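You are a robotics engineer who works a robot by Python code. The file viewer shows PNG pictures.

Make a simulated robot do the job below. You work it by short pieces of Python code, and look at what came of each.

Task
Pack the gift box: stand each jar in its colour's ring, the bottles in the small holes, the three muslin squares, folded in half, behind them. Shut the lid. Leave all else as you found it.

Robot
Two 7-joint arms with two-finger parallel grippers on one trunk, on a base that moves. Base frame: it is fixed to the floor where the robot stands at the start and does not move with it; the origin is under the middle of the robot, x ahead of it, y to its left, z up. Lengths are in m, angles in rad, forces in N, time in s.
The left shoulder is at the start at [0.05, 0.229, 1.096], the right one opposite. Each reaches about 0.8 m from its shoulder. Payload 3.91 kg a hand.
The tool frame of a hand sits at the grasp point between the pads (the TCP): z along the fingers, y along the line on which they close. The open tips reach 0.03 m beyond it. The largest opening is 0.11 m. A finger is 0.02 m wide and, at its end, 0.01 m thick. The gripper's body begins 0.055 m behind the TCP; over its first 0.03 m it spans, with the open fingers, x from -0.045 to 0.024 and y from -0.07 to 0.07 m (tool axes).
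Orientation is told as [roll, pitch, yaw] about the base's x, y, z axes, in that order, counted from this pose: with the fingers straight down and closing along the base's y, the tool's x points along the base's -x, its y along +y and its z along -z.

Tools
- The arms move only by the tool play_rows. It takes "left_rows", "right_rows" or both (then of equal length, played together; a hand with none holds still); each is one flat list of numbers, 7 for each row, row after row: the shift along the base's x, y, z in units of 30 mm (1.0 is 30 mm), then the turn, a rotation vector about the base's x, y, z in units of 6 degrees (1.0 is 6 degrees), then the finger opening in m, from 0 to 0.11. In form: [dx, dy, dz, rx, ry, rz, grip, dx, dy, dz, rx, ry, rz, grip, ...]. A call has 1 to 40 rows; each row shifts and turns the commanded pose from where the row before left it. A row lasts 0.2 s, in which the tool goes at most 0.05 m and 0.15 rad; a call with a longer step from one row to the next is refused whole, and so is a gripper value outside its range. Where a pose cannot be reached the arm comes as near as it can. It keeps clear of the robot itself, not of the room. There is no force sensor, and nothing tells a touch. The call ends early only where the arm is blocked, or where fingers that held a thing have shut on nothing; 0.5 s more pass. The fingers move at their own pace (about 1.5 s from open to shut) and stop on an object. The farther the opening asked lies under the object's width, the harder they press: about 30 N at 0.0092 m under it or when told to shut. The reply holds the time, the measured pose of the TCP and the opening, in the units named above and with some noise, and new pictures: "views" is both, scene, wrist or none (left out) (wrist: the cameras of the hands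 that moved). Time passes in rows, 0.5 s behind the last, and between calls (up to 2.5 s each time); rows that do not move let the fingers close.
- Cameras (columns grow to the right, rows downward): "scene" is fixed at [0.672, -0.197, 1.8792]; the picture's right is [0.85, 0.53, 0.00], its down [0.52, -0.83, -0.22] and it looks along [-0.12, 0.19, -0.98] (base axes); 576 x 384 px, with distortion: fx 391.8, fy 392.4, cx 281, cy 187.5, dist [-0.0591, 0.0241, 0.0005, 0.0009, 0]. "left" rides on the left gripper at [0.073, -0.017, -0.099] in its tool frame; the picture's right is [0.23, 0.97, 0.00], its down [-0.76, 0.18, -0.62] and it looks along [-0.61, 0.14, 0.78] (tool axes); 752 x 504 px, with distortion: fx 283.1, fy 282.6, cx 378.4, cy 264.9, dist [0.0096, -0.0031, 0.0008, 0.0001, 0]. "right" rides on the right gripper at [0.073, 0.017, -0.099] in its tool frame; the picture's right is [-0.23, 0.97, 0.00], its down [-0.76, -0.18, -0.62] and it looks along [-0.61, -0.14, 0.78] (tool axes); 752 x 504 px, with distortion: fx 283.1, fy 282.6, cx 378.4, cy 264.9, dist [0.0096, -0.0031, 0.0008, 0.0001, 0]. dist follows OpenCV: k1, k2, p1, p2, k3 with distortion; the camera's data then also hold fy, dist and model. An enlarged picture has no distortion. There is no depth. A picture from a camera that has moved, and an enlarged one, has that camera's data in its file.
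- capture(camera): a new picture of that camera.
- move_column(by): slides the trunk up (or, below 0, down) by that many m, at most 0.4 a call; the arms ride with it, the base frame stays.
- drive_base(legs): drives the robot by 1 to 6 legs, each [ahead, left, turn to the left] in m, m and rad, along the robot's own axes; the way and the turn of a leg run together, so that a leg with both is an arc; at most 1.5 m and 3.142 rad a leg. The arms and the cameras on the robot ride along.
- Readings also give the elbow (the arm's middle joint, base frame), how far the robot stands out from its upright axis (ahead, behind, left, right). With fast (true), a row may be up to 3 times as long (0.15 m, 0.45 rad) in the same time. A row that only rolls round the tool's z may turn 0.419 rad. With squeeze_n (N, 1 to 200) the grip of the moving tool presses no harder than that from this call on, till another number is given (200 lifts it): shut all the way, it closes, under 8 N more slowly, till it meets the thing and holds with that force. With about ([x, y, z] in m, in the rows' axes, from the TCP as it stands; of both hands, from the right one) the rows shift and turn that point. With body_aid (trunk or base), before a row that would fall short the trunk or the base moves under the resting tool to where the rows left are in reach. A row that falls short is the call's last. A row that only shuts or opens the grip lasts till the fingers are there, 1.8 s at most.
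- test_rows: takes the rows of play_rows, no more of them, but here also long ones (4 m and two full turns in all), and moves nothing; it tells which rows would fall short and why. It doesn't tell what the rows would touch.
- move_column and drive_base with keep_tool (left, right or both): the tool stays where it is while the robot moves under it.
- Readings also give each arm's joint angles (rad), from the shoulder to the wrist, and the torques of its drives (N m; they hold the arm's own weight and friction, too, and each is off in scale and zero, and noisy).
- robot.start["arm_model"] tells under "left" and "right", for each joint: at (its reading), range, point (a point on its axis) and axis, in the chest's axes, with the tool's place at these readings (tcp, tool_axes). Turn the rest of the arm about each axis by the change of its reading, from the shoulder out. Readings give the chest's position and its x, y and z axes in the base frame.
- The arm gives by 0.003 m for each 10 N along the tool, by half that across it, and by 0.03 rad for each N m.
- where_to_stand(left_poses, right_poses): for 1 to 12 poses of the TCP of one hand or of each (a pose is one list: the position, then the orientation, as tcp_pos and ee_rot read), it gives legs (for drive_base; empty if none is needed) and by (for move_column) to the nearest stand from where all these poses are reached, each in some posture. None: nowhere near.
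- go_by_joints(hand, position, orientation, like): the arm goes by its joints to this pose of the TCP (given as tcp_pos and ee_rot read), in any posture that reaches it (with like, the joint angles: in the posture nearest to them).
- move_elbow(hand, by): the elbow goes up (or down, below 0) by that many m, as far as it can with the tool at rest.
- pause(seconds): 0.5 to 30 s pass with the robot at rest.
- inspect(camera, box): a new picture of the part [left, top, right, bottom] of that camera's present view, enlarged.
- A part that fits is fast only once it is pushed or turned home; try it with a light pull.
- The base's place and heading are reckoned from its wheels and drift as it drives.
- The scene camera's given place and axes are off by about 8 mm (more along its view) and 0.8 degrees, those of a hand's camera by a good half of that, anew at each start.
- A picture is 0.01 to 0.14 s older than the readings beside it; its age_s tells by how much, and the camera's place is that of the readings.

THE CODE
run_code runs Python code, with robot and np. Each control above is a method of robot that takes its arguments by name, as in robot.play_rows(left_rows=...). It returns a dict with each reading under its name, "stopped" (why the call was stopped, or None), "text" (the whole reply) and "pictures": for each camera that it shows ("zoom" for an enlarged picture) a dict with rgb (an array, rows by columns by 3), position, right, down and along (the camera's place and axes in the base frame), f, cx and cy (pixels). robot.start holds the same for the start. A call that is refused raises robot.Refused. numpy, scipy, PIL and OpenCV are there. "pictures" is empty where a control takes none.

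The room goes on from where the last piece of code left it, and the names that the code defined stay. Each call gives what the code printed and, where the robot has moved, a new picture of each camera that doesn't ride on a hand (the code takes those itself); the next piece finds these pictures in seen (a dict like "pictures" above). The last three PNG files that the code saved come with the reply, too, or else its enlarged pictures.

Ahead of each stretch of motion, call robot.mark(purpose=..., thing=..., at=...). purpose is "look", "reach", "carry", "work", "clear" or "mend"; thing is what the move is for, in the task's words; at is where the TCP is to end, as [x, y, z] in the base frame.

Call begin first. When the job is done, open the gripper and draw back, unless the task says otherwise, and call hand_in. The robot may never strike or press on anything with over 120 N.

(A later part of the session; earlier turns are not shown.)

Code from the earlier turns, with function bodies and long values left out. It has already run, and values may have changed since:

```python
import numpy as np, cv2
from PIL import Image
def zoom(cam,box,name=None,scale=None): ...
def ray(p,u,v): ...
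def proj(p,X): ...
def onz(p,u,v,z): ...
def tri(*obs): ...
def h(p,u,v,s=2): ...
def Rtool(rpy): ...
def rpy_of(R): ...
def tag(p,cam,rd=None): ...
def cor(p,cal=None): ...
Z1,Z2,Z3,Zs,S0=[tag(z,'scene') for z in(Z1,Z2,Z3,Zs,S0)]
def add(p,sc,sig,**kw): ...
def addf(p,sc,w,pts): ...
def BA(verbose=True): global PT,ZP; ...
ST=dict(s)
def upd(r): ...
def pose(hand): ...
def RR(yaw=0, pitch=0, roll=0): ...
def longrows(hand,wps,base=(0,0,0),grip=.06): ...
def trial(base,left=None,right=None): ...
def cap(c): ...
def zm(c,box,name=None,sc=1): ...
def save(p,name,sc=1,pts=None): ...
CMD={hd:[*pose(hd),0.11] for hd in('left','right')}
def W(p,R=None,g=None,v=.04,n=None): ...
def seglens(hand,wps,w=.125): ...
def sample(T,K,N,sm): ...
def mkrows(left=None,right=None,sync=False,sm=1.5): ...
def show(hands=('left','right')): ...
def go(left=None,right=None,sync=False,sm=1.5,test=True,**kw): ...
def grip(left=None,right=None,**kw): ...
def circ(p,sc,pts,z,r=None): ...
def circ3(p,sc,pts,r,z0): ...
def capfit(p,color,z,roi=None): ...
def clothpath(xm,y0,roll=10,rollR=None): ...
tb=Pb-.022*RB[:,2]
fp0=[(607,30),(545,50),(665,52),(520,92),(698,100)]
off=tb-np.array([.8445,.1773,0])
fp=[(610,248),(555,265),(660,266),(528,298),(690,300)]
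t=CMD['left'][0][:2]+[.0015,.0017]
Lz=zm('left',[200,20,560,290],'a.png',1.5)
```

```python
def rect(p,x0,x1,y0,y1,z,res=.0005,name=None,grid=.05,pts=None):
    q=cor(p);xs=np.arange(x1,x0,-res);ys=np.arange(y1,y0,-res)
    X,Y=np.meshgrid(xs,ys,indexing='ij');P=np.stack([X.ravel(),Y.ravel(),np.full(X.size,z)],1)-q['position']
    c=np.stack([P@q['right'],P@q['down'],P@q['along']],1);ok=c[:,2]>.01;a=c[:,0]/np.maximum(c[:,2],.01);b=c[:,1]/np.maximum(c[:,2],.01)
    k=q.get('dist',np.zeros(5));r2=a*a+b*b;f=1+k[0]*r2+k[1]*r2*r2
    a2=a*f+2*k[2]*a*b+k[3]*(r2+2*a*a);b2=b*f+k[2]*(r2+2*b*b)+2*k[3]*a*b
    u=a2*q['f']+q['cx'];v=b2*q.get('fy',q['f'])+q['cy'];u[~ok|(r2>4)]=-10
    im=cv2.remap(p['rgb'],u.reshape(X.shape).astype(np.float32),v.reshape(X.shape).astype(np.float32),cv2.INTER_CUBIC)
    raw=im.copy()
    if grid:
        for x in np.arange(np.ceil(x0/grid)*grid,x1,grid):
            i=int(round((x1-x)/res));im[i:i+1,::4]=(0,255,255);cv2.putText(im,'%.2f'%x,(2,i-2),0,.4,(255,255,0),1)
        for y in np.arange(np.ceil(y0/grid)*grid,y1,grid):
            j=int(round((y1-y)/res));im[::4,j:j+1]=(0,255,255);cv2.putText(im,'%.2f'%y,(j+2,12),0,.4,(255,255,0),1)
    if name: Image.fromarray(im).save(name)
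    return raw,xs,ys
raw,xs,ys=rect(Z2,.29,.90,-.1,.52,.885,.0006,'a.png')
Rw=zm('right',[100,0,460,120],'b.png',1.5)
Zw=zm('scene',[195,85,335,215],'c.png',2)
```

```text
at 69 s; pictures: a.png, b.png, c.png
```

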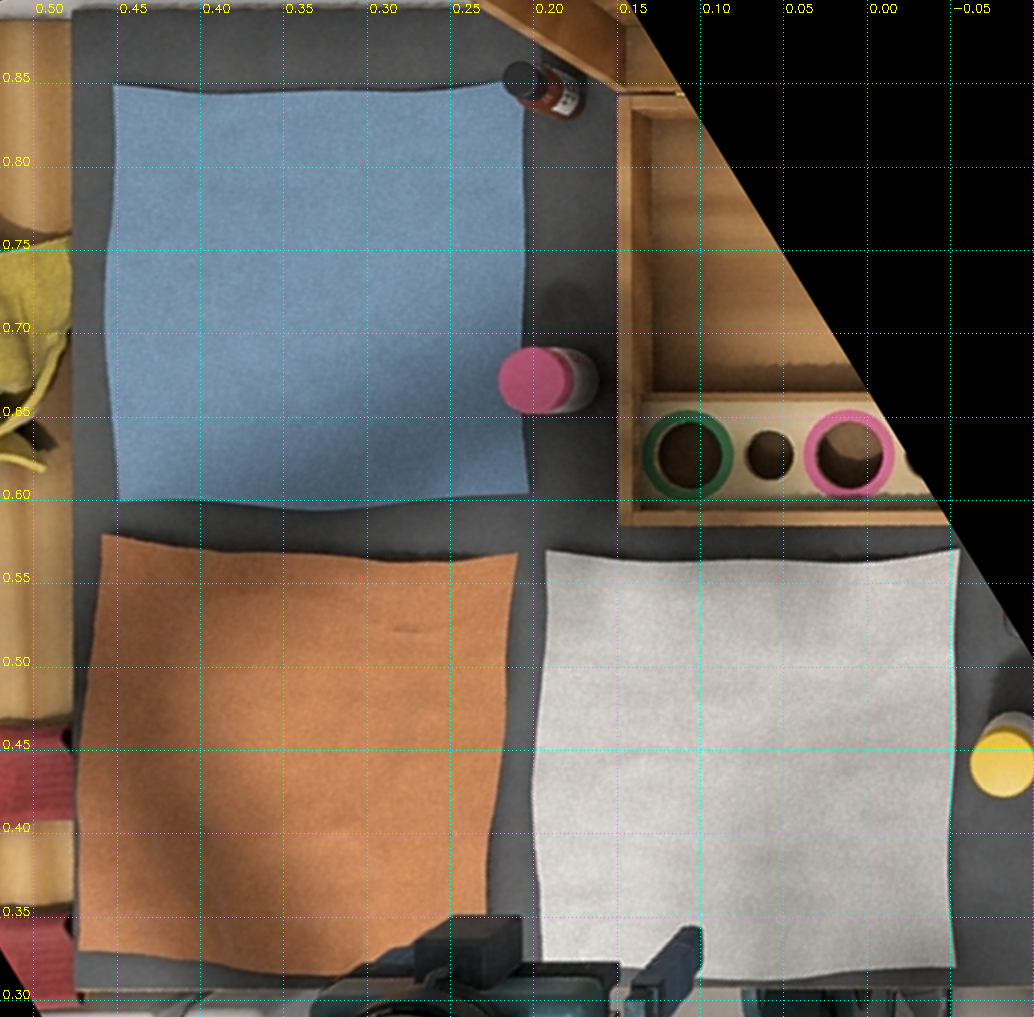

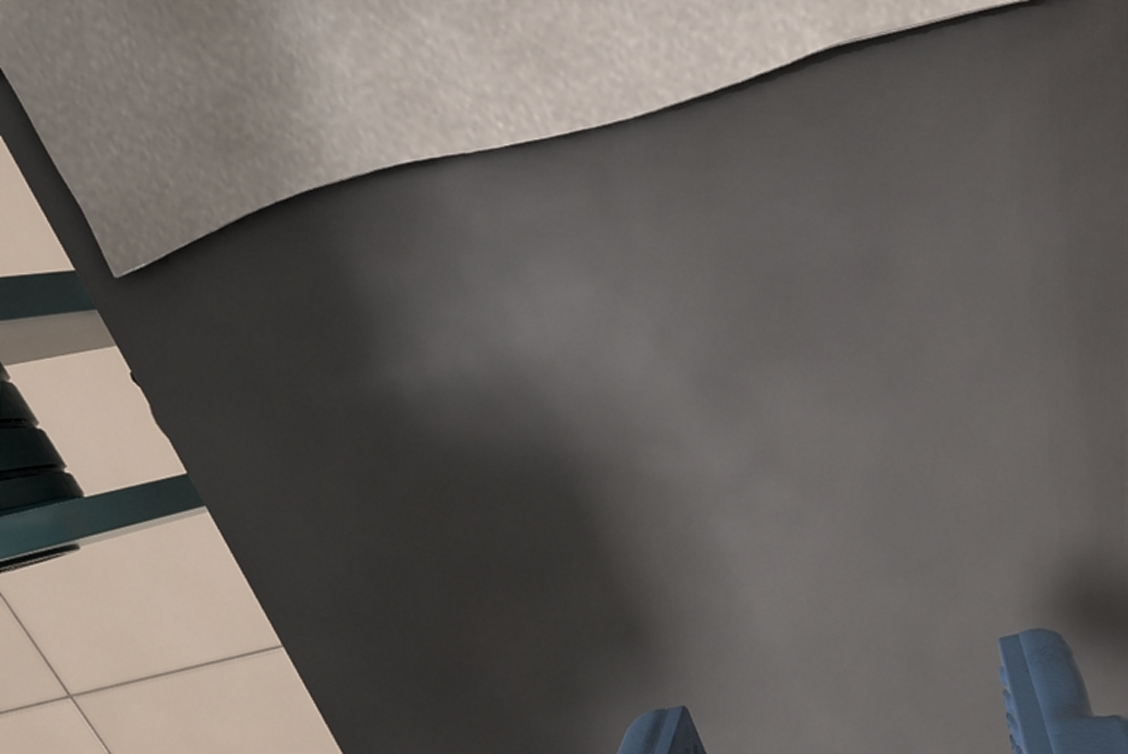

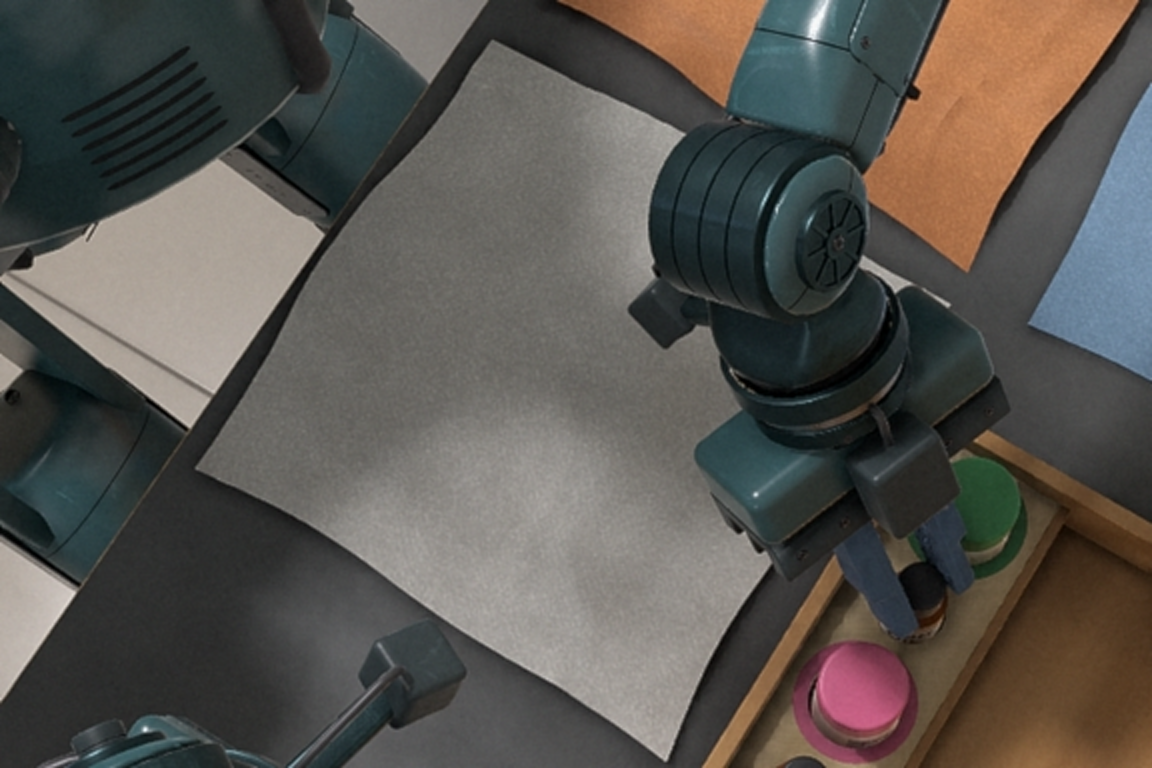

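```python
robot.mark(purpose='clear',thing='third bottle',at=[.60,.06,1.02])
grip(left=.028)
def TW(tip,R,g=None,v=.04,n=None): return W(np.array(tip,float)-.03*R[:,2],R,g,v,n)
def RLc(pit=0,roll=10,yaw=0): return RR(90+yaw,pit,-roll)
def RRc(pit=0,roll=10,yaw=0): return RR(-90+yaw,pit,roll)
robot.mark(purpose='reach',thing='white muslin square',at=[.444,.18,.913])
p0=CMD['left'][0]
go(left=[W(p0+[-.012,.004,.045],v=.025),W([.52,.16,1.03],RR(30,15,-4),.04),TW([.444,.175,.925],RLc(),.05,v=.03)],
   right=[W(CMD['right'][0],n=8),W([.46,-.07,1.02],v=.02),TW([.444,-.029,.925],RRc(),.05,v=.015)])
L8=cap('left');R8=cap('right');save(L8,'a.png',1.5,list(PT.values()));save(R8,'b.png',1.5,list(PT.values()))
```

```text
grip None
left [0.6188 0.0526 0.9722] err [ 0.2551 -0.0873 -0.    ] rot [ 0.0036  0.0024 -0.0003] w 0.0276 q [1.881, 0.183, -1.772, 1.785, -1.838, 1.161, -1.878] tq [10.29, 1.67, 6.37, -1.16, -0.34, -0.15, 0.02]
rows 21 t 73.8 stopped None
left [0.4442 0.1809 0.954 ] err [ 0.2     0.6906 -0.5442] rot [-0.0005  0.002   0.0019] w 0.0508 q [1.932, 0.66, -1.754, 2.299, -1.314, 1.243, -0.075] tq [8.34, 0.2, 5.42, -0.66, 0.09, -0.11, -0.04]
right [ 0.4443 -0.0341  0.9543] err [ 0.3     0.1094 -0.2442] rot [-0.0035  0.     -0.0002] w 0.0506 q [2.059, 0.934, -1.873, 2.47, -1.312, 1.243, -0.003] tq [7.84, -1.49, 5.12, -2.36, -0.06, -0.27, -0.09]
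at 74 s; pictures: scene, a.png, b.png
```

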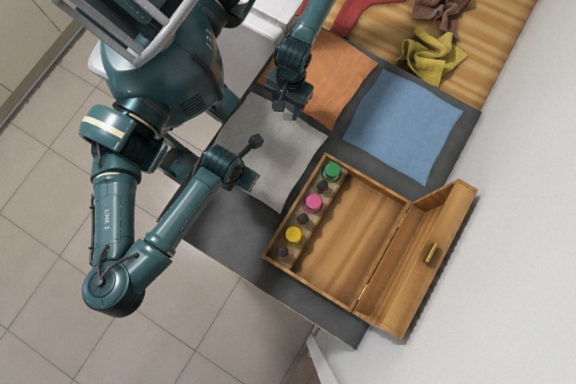

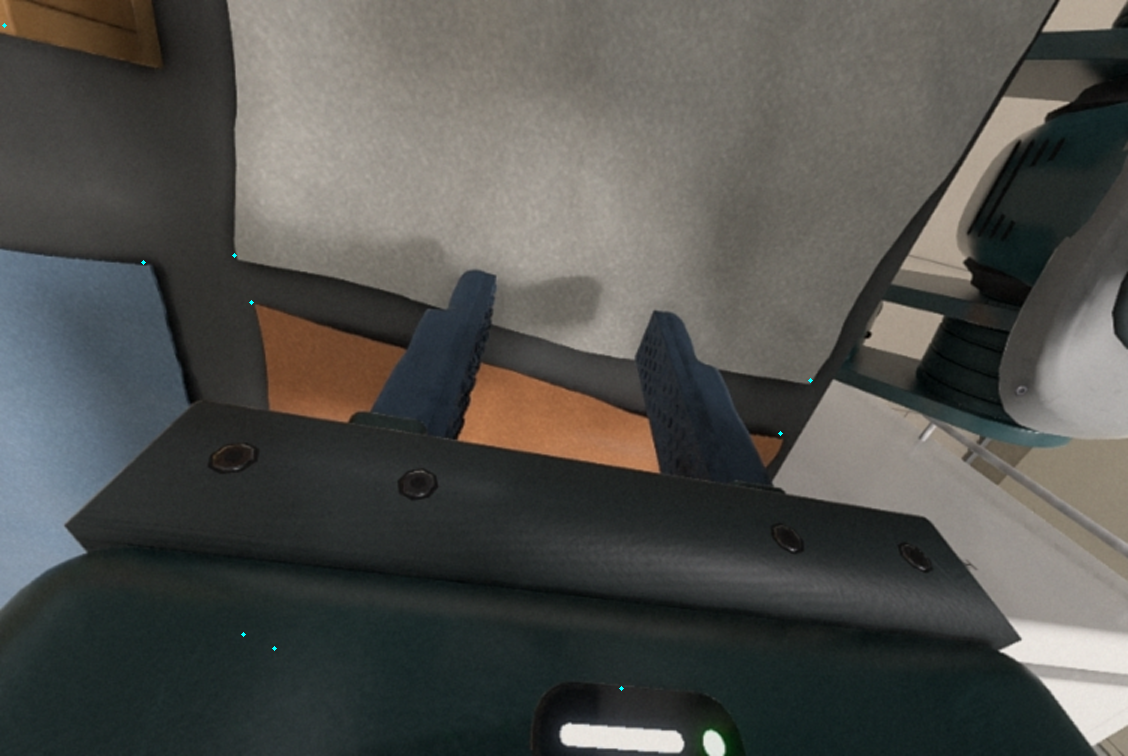

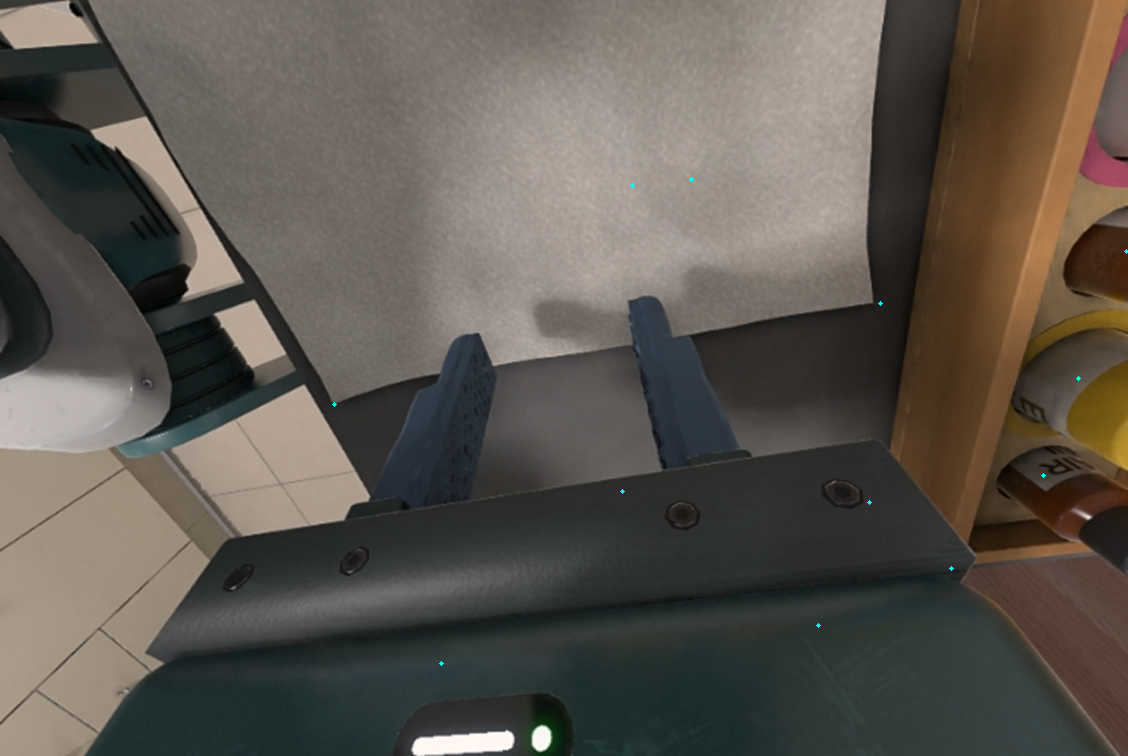

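```python
for z in(.882,.885):
    for p,a,b in((L8,(235,259),(810,383)),(R8,(874,304),(334,403))):
        q=cor(p);a=onz(*h(q,*a,1.5),z);b=onz(*h(q,*b,1.5),z);print(z,a,b,(a+b)/2,np.linalg.norm(a-b))
go(left=[TW([.4445,.176,.895],RLc(),v=.02),TW([.4445,.176,.8845],RLc(),v=.006)],right=[TW([.4435,-.029,.895],RRc(),v=.02),TW([.4435,-.029,.8845],RRc(),v=.006)])
Lz=zm('left',[250,110,510,285],'a.png',1);Rz=zm('right',[250,110,510,285],'b.png',1)
```

```text
0.882 [0.5729 0.1949 0.882 ] [0.3181 0.1968 0.882 ] [0.4455 0.1959 0.882 ] 0.2547997879321671
0.882 [ 0.5714 -0.0566  0.882 ] [ 0.3188 -0.0538  0.882 ] [ 0.4451 -0.0552  0.882 ] 0.2526220539889112
0.885 [0.571  0.1939 0.885 ] [0.3205 0.1957 0.885 ] [0.4457 0.1948 0.885 ] 0.25048942187191403
0.885 [ 0.5696 -0.0553  0.885 ] [ 0.3212 -0.0525  0.885 ] [ 0.4454 -0.0539  0.885 ] 0.2484385456262556
rows 5 t 75.4 stopped None
left [0.4442 0.1821 0.914 ] err [-0.3     0.8906 -0.0442] rot [0.0015 0.002  0.0019] w 0.0498 q [1.852, 0.649, -1.831, 2.311, -1.452, 1.185, -0.047] tq [8.17, -0.02, 5.29, -0.35, 0.04, -0.12, -0.02]
right [ 0.4439 -0.0343  0.9137] err [ 0.4    -0.0906 -0.3442] rot [-0.0035  0.002   0.0001] w 0.0506 q [1.981, 0.916, -1.976, 2.487, -1.48, 1.161, 0.035] tq [8.83, -1.57, 5.38, -1.61, 0.06, -0.16, -0.06]
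at 75 s; pictures: scene, a.png, b.png
```

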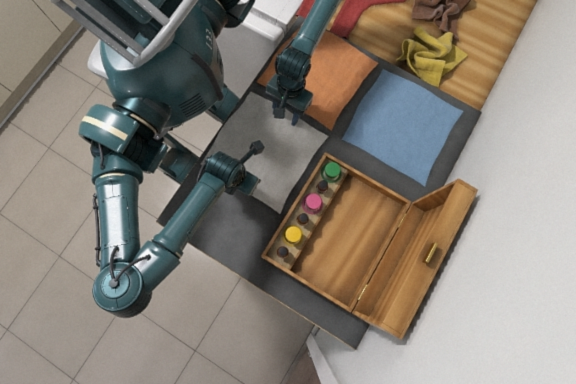

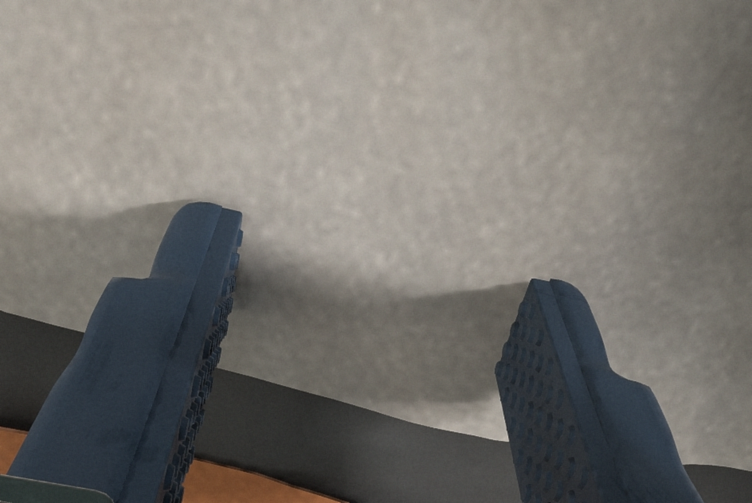

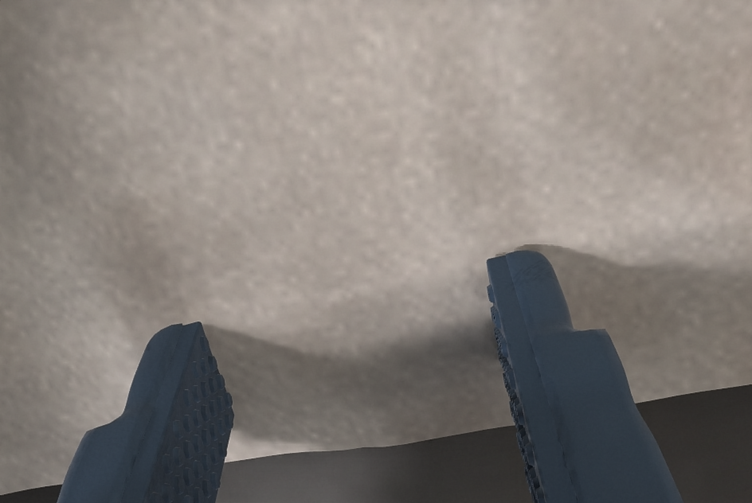

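```python
go(left=[TW([.4445,.176,.8815],RLc(),n=1)],right=[TW([.4435,-.029,.8815],RRc(),n=1)],sm=0)
```

```text
rows 1 t 76.1 stopped None
left [0.4443 0.1821 0.9136] err [-0.2     0.8906  2.5558] rot [0.0015 0.002  0.0019] w 0.0498 q [1.85, 0.649, -1.831, 2.309, -1.454, 1.185, -0.049] tq [7.12, -0.62, 3.55, -0.19, 0.02, -0.03, -0.03]
right [ 0.4437 -0.0341  0.9129] err [0.2    0.1094 1.8558] rot [-0.0015 -0.002  -0.0005] w 0.0482 q [1.977, 0.916, -1.977, 2.487, -1.489, 1.159, 0.038] tq [7.49, -1.67, 4.21, -1.44, 0.04, -0.11, -0.07]
at 76 s; pictures: scene
```

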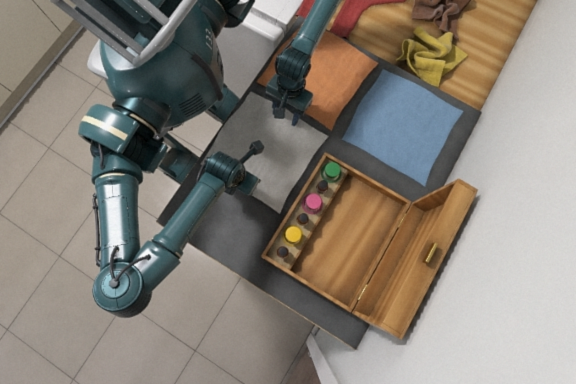

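```python
robot.mark(purpose='work',thing='white muslin square (fold in half)',at=[.444,.18,1.11])
grip(left=0.0,right=0.0,squeeze_n=30)
L9=cap('left');R9=cap('right');save(L9,'a.png',1.3);save(R9,'b.png',1.3);Zw=zm('scene',[195,85,335,215],'c.png',2)
```

```text
grip None
left [0.4445 0.1816 0.9135] err [0.     0.3906 2.4558] rot [-0.0005 -0.002   0.0026] w 0.0046 q [1.864, 0.644, -1.848, 2.311, -1.452, 1.169, -0.047] tq [6.61, -0.63, 3.6, -0.06, -0.02, -0.33, 0.01]
right [ 0.4426 -0.0341  0.9128] err [-0.9     0.1094  1.7558] rot [ 0.0005 -0.002  -0.0006] w 0.0027 q [1.976, 0.918, -1.977, 2.492, -1.492, 1.157, 0.044] tq [7.32, -1.67, 4.09, -1.84, -0.16, -0.09, -0.04]
at 81 s; pictures: scene, a.png, b.png, c.png
```

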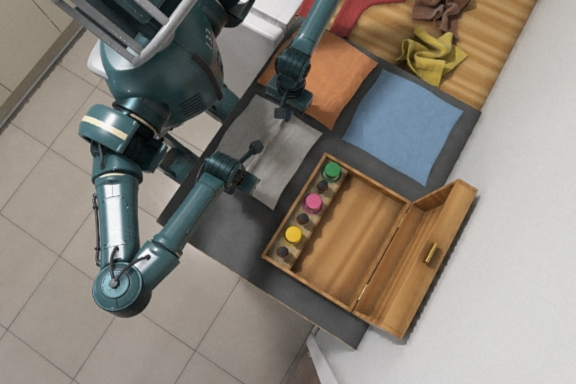

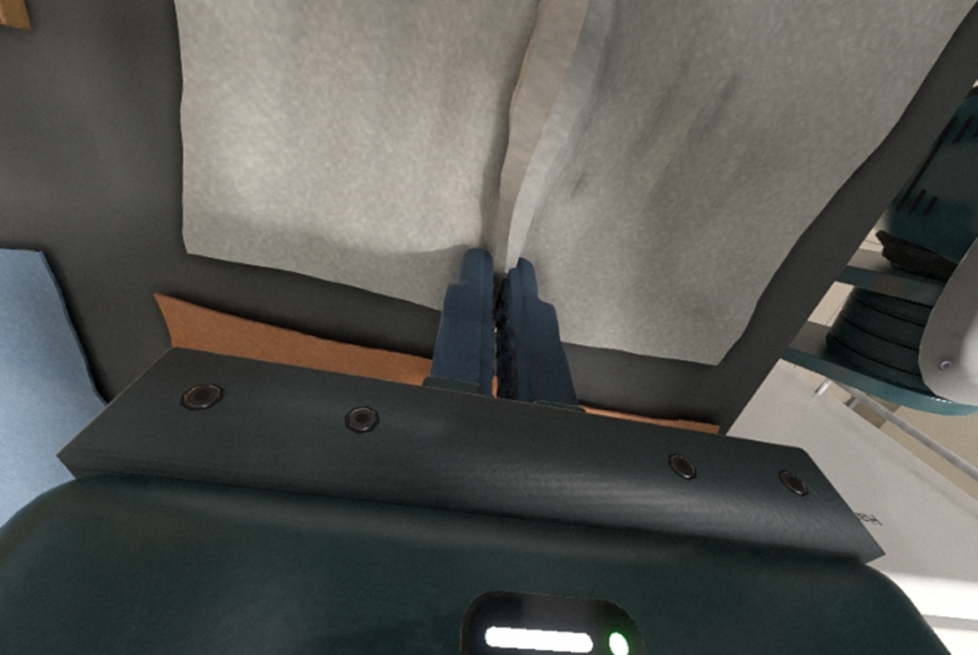

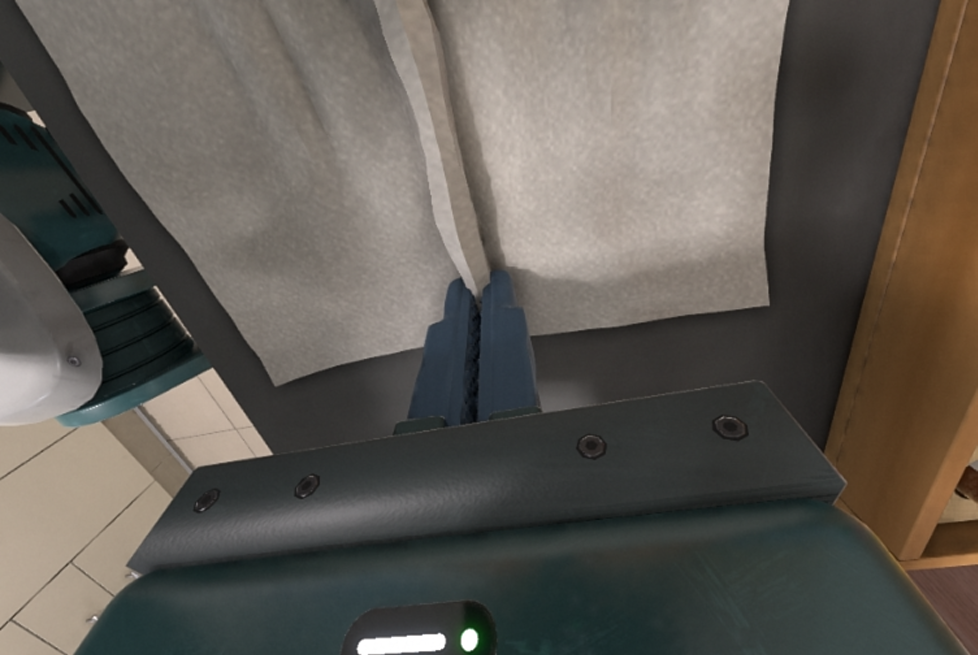

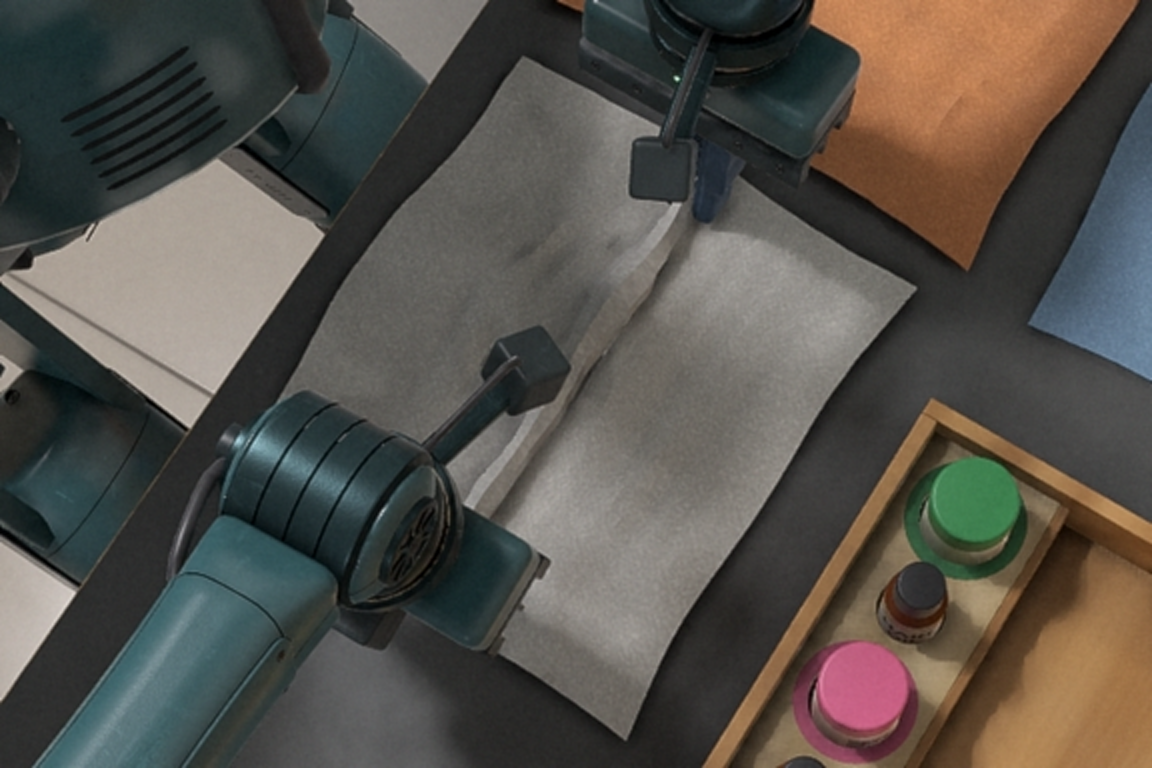

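```python
go(left=[TW([.4445,.176,1.0],RLc(),v=.022),TW([.50,.14,1.09],RLc(5),v=.025)],right=[TW([.4435,-.029,1.0],RRc(),v=.022),TW([.50,-.065,1.09],RRc(5),v=.025)],sync=True)
L9=cap('left');R9=cap('right');save(L9,'a.png',1.3);save(R9,'b.png',1.3);Zw=zm('scene',[195,65,375,215],'c.png',2)
```

```text
rows 12 t 84.1 stopped None
left [0.4969 0.1451 1.1195] err [-0.4986 -0.1028  0.0693] rot [ 0.0013  0.0031 -0.0036] w 0.0023 q [2.176, 0.492, -1.541, 1.883, -1.004, 1.51, -0.234] tq [8.3, 1.69, 5.19, -2.18, -0.18, -0.08, 0.0]
right [ 0.4975 -0.071   1.12  ] err [ 0.1014 -0.7972  0.5693] rot [ 0.0017 -0.0008  0.0009] w 0.0027 q [2.325, 0.984, -1.656, 2.112, -0.958, 1.616, -0.29] tq [8.27, -2.85, 5.42, -4.27, -0.11, 0.01, 0.01]
at 86 s; pictures: scene, a.png, b.png, c.png
```

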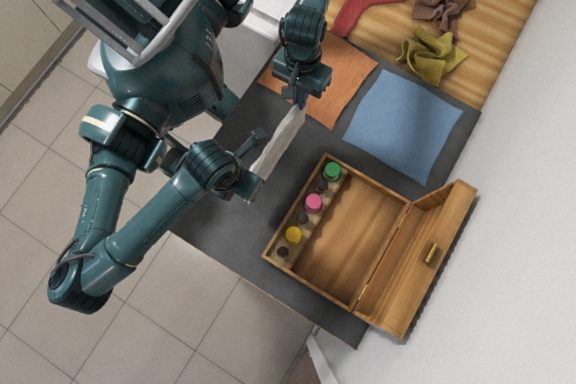

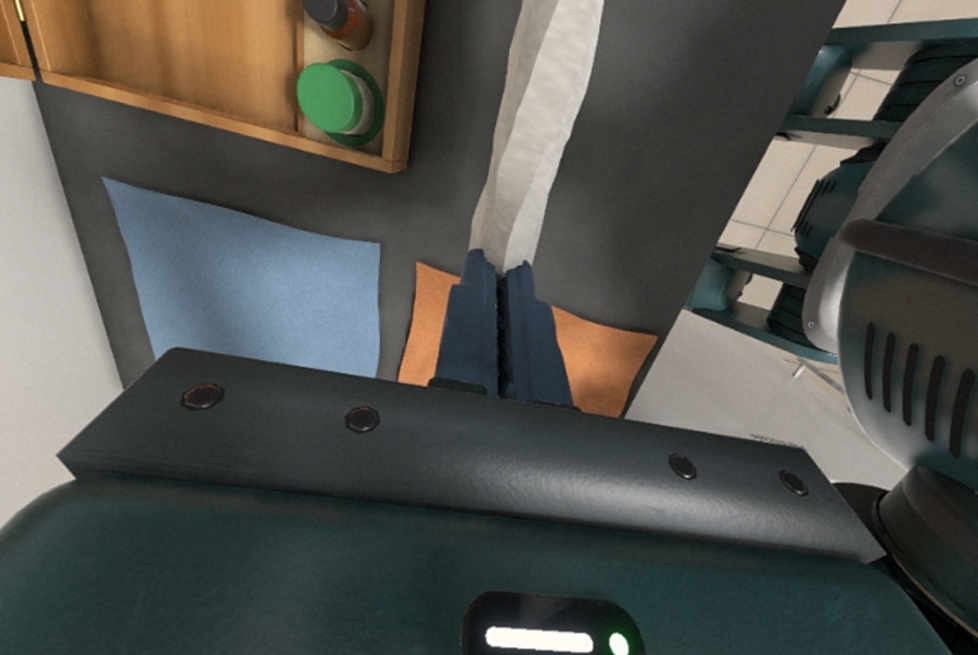

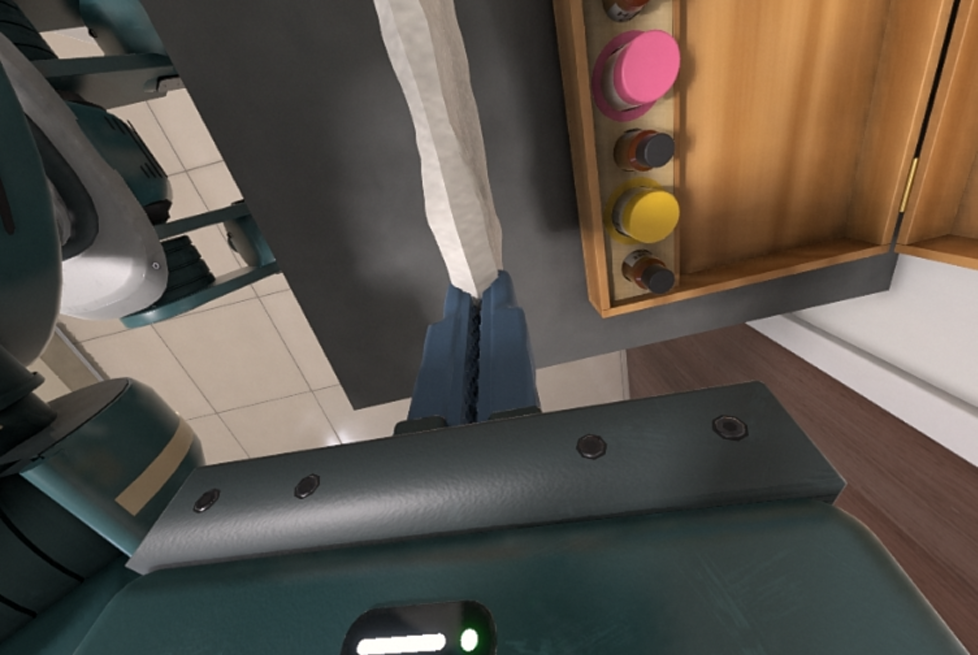

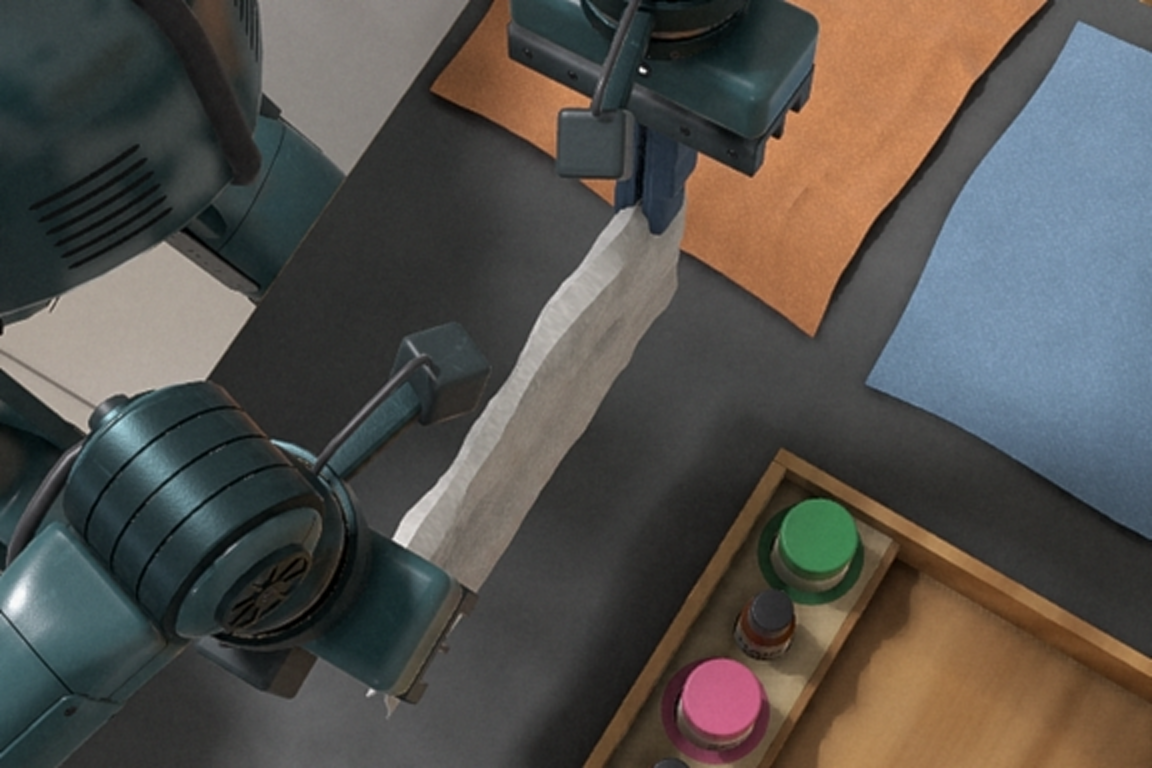

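```python
q=cor(Zw)
for uv in((678,283),(478,588),(580,435)): print([onz(*h(q,*uv),z) for z in(.96,.98,1.0)])
robot.mark(purpose='carry',thing='white muslin square',at=[.70,.087,.93])
yl,yr=.083,-.122
go(left=[TW([.70,yl,1.095],RLc(22),v=.03),TW([.79,yl,1.07],RLc(32),v=.025),TW([.808,yl,1.03],RLc(32),v=.015)],
   right=[TW([.70,yr,1.095],RRc(22),v=.03),TW([.79,yr,1.07],RRc(32),v=.025),TW([.808,yr,1.03],RRc(32),v=.015)],sync=True)
L9=cap('left');R9=cap('right');save(L9,'a.png',1.3);save(R9,'b.png',1.3);Zw=zm('scene',[270,150,480,330],'c.png',2)
```

```text
[array([0.5057, 0.17  , 0.96  ]), array([0.5092, 0.162 , 0.98  ]), array([0.5128, 0.154 , 1.    ])]
[array([ 0.5049, -0.0131,  0.96  ]), array([ 0.5085, -0.0171,  0.98  ]), array([ 0.5121, -0.021 ,  1.    ])]
[array([0.5059, 0.0775, 0.96  ]), array([0.5095, 0.0715, 0.98  ]), array([0.5131, 0.0655, 1.    ])]
rows 15 t 89.1 stopped None
left [0.792  0.0864 1.0545] err [-0.1847 -1.5423 -0.509 ] rot [-0.0034  0.002  -0.0001] w 0.0023 q [1.89, 0.016, -1.74, 0.955, -1.525, 1.122, -0.681] tq [12.81, 4.3, 4.27, -1.98, -0.6, -0.14, 0.05]
right [ 0.7927 -0.1269  1.0547] err [ 0.5153  0.0423 -0.309 ] rot [-0.0012 -0.0051  0.0019] w 0.0027 q [1.963, 0.822, -1.794, 1.449, -1.56, 1.131, -0.824] tq [13.71, -0.56, 6.75, -3.44, -0.71, -0.22, 0.01]
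at 90 s; pictures: scene, a.png, b.png, c.png
```

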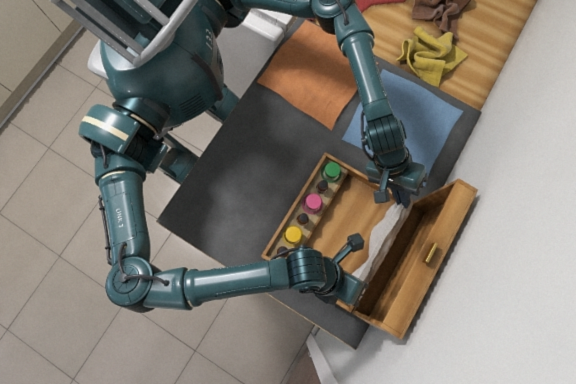

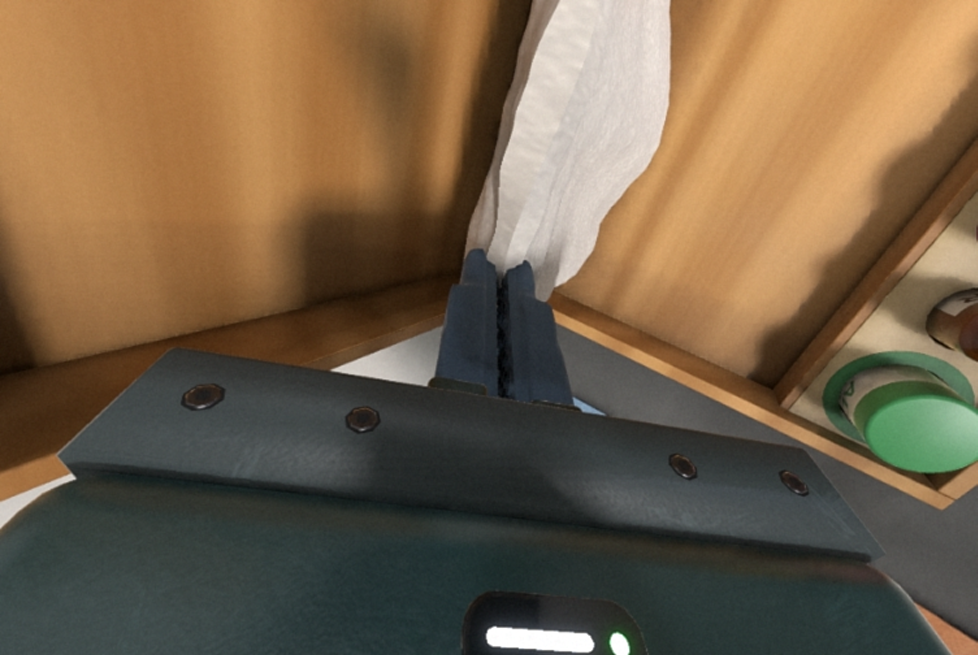

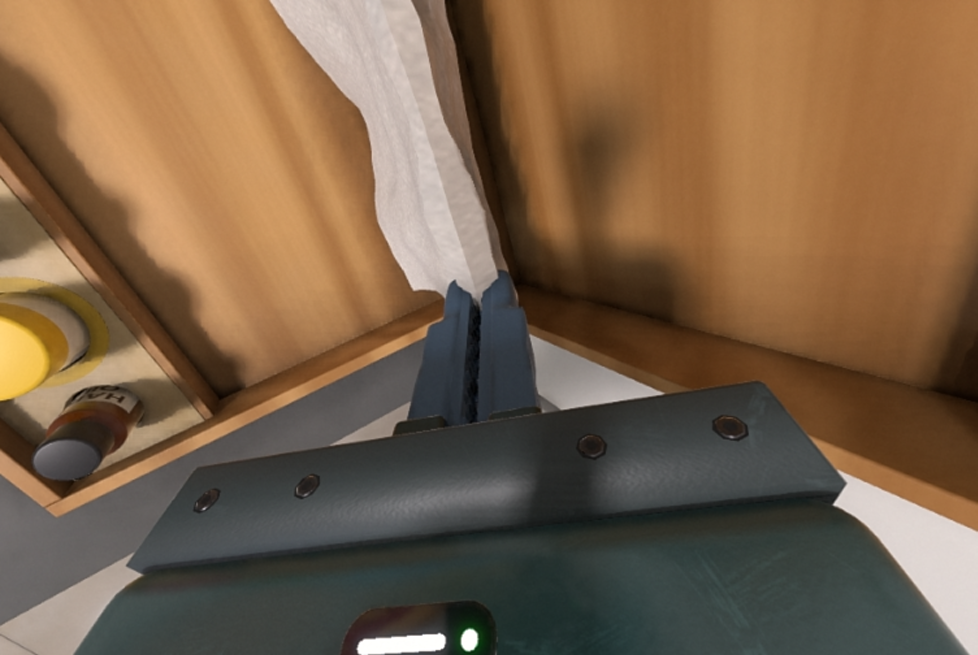

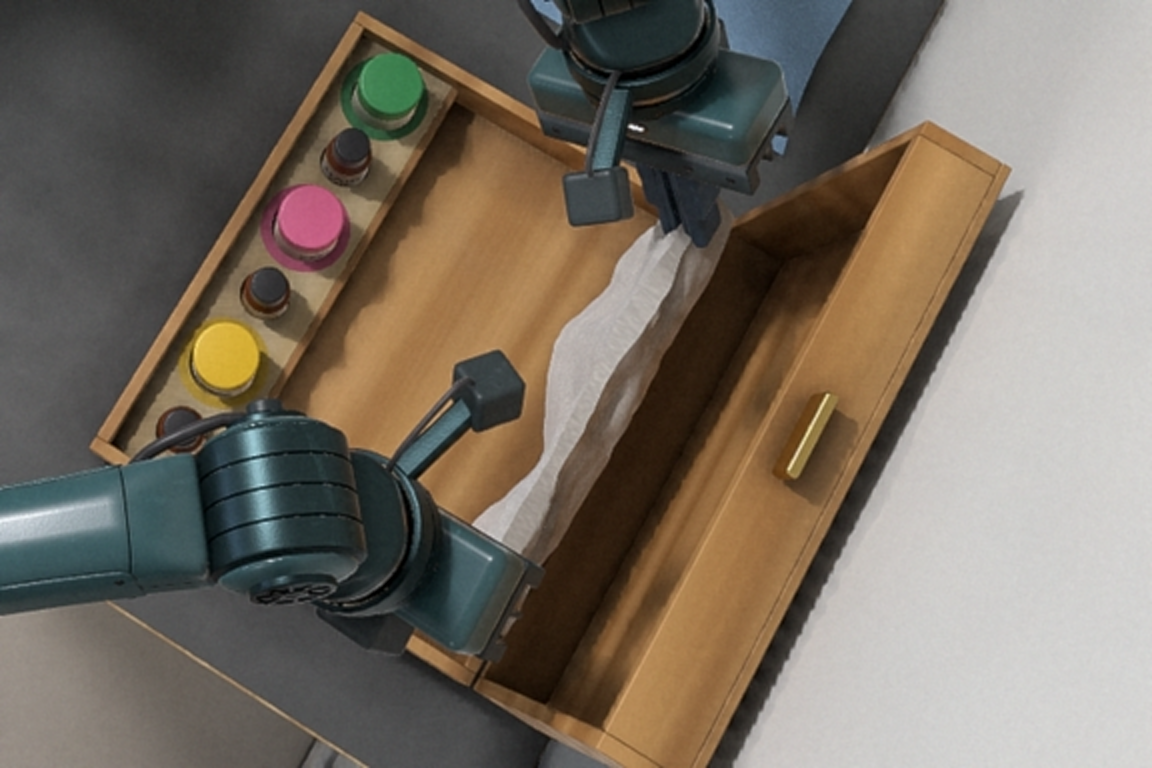

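```python
print(tri(h(cor(Zw),563,327),h(cor(L9),668,115,1.3)))
def both(path,**kw):
    return go(left=[TW([x,yl+dy,z],RLc(p),g,v=v) for x,dy,z,p,v,g in path],right=[TW([x,yr+dy,z],RRc(p),g,v=v) for x,dy,z,p,v,g in path],sync=True,**kw)
both([(.807,0,1.014,31,.012,None),(.752,0,.955,21,.014,None)])
L9=cap('left');R9=cap('right');save(L9,'a.png',1.3);save(R9,'b.png',1.3);Zw=zm('scene',[270,150,480,330],'c.png',2)
```

```text
(array([0.7777, 0.0144, 0.9923]), [0.0002, 0.0002])
rows 9 t 92.6 stopped None
left [0.7412 0.0876 0.9821] err [-0.104  -0.4934 -0.4618] rot [-0.0035 -0.0027 -0.0043] w 0.0023 q [1.824, 0.093, -1.782, 1.157, -1.47, 1.145, -0.592] tq [12.33, 3.44, 5.07, -1.9, -0.37, 0.12, -0.03]
right [ 0.7419 -0.1264  0.9825] err [ 0.596   0.6934 -0.0618] rot [-0.0015 -0.0018 -0.0025] w 0.0027 q [1.909, 0.888, -1.861, 1.593, -1.499, 1.161, -0.773] tq [13.04, -0.93, 6.9, -3.29, -0.44, 0.13, -0.03]
at 93 s; pictures: scene, a.png, b.png, c.png
```

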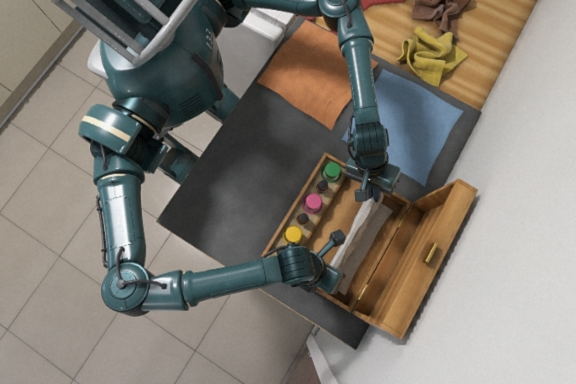

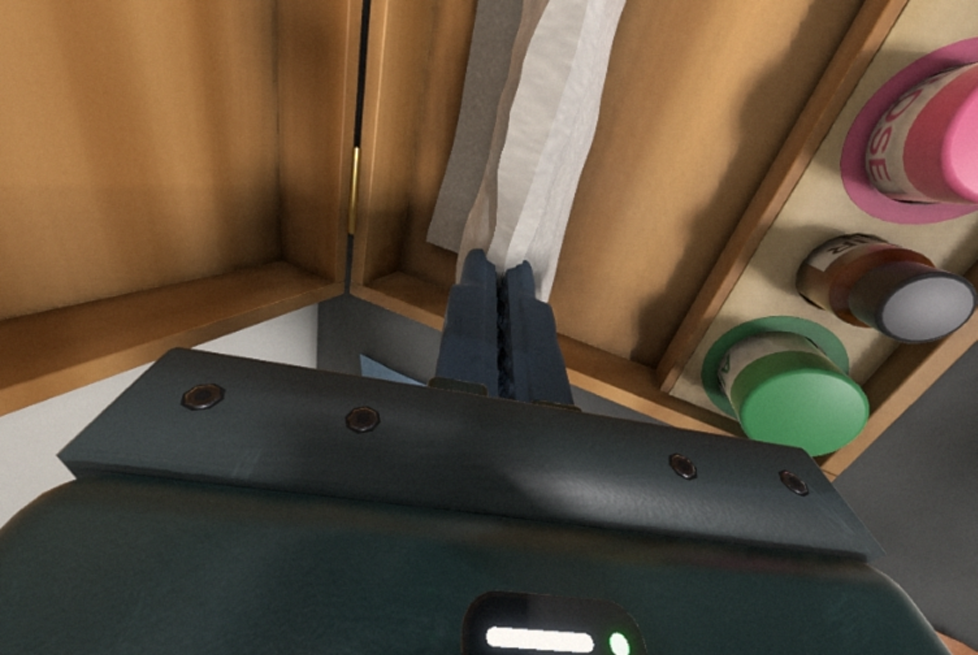

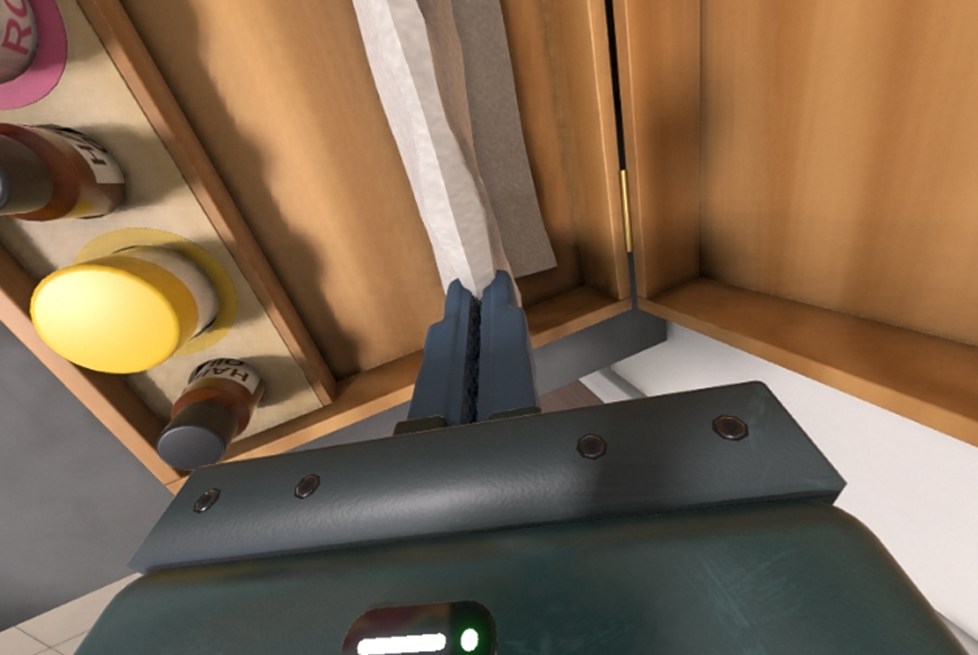

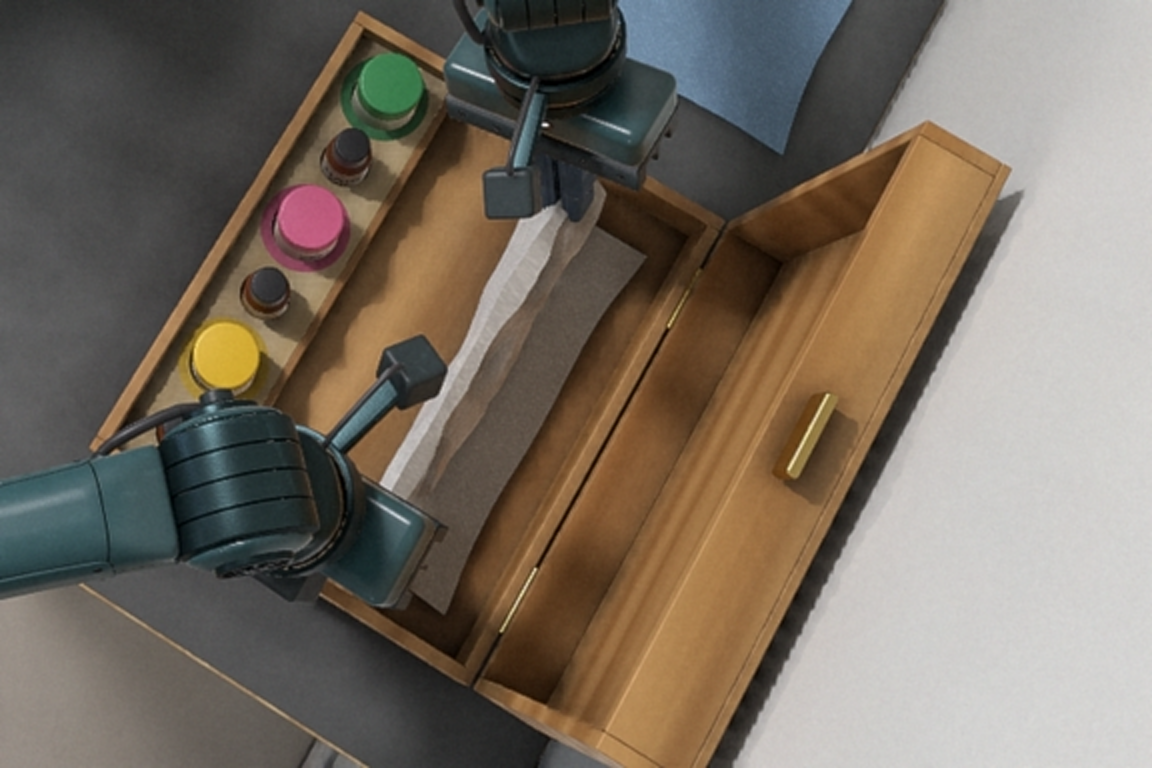

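```python
q=cor(Zw);print(onz(*h(q,646,255),.895),onz(*h(q,444,614),.895),onz(*h(q,545,420),.895))
print(onz(*h(cor(L9),426,241,1.3),.895),onz(*h(cor(R9),556,266,1.3),.895))
print('divider',onz(*h(cor(L9),657,378,1.3),.912),onz(*h(cor(R9),336,381,1.3),.912))
both([(.712,0,.918,13,.012,None),(.695,0,.903,10,.009,None)])
L9=cap('left');R9=cap('right');save(L9,'a.png',1.3);save(R9,'b.png',1.3);Zw=zm('scene',[270,150,480,330],'c.png',2)
```

```text
[0.811  0.1021 0.895 ] [ 0.8108 -0.1436  0.895 ] [ 0.8068 -0.0164  0.895 ]
[0.8099 0.0971 0.895 ] [ 0.8118 -0.1424  0.895 ]
divider [0.6697 0.1172 0.912 ] [ 0.675  -0.1528  0.912 ]
rows 9 t 94.9 stopped None
left [0.6894 0.088  0.9326] err [-0.417  -0.183   0.5092] rot [-0.0014 -0.0016  0.0039] w 0.0023 q [1.758, 0.133, -1.787, 1.274, -1.396, 1.204, -0.545] tq [11.82, 2.75, 5.13, -1.46, -0.2, 0.34, -0.01]
right [ 0.6896 -0.1268  0.9319] err [-0.217   0.383  -0.1908] rot [-0.0006  0.0003  0.0005] w 0.0027 q [1.845, 0.941, -1.88, 1.693, -1.429, 1.22, -0.754] tq [12.85, -0.03, 6.65, -2.4, -0.44, 0.2, 0.01]
at 95 s; pictures: scene, a.png, b.png, c.png
```

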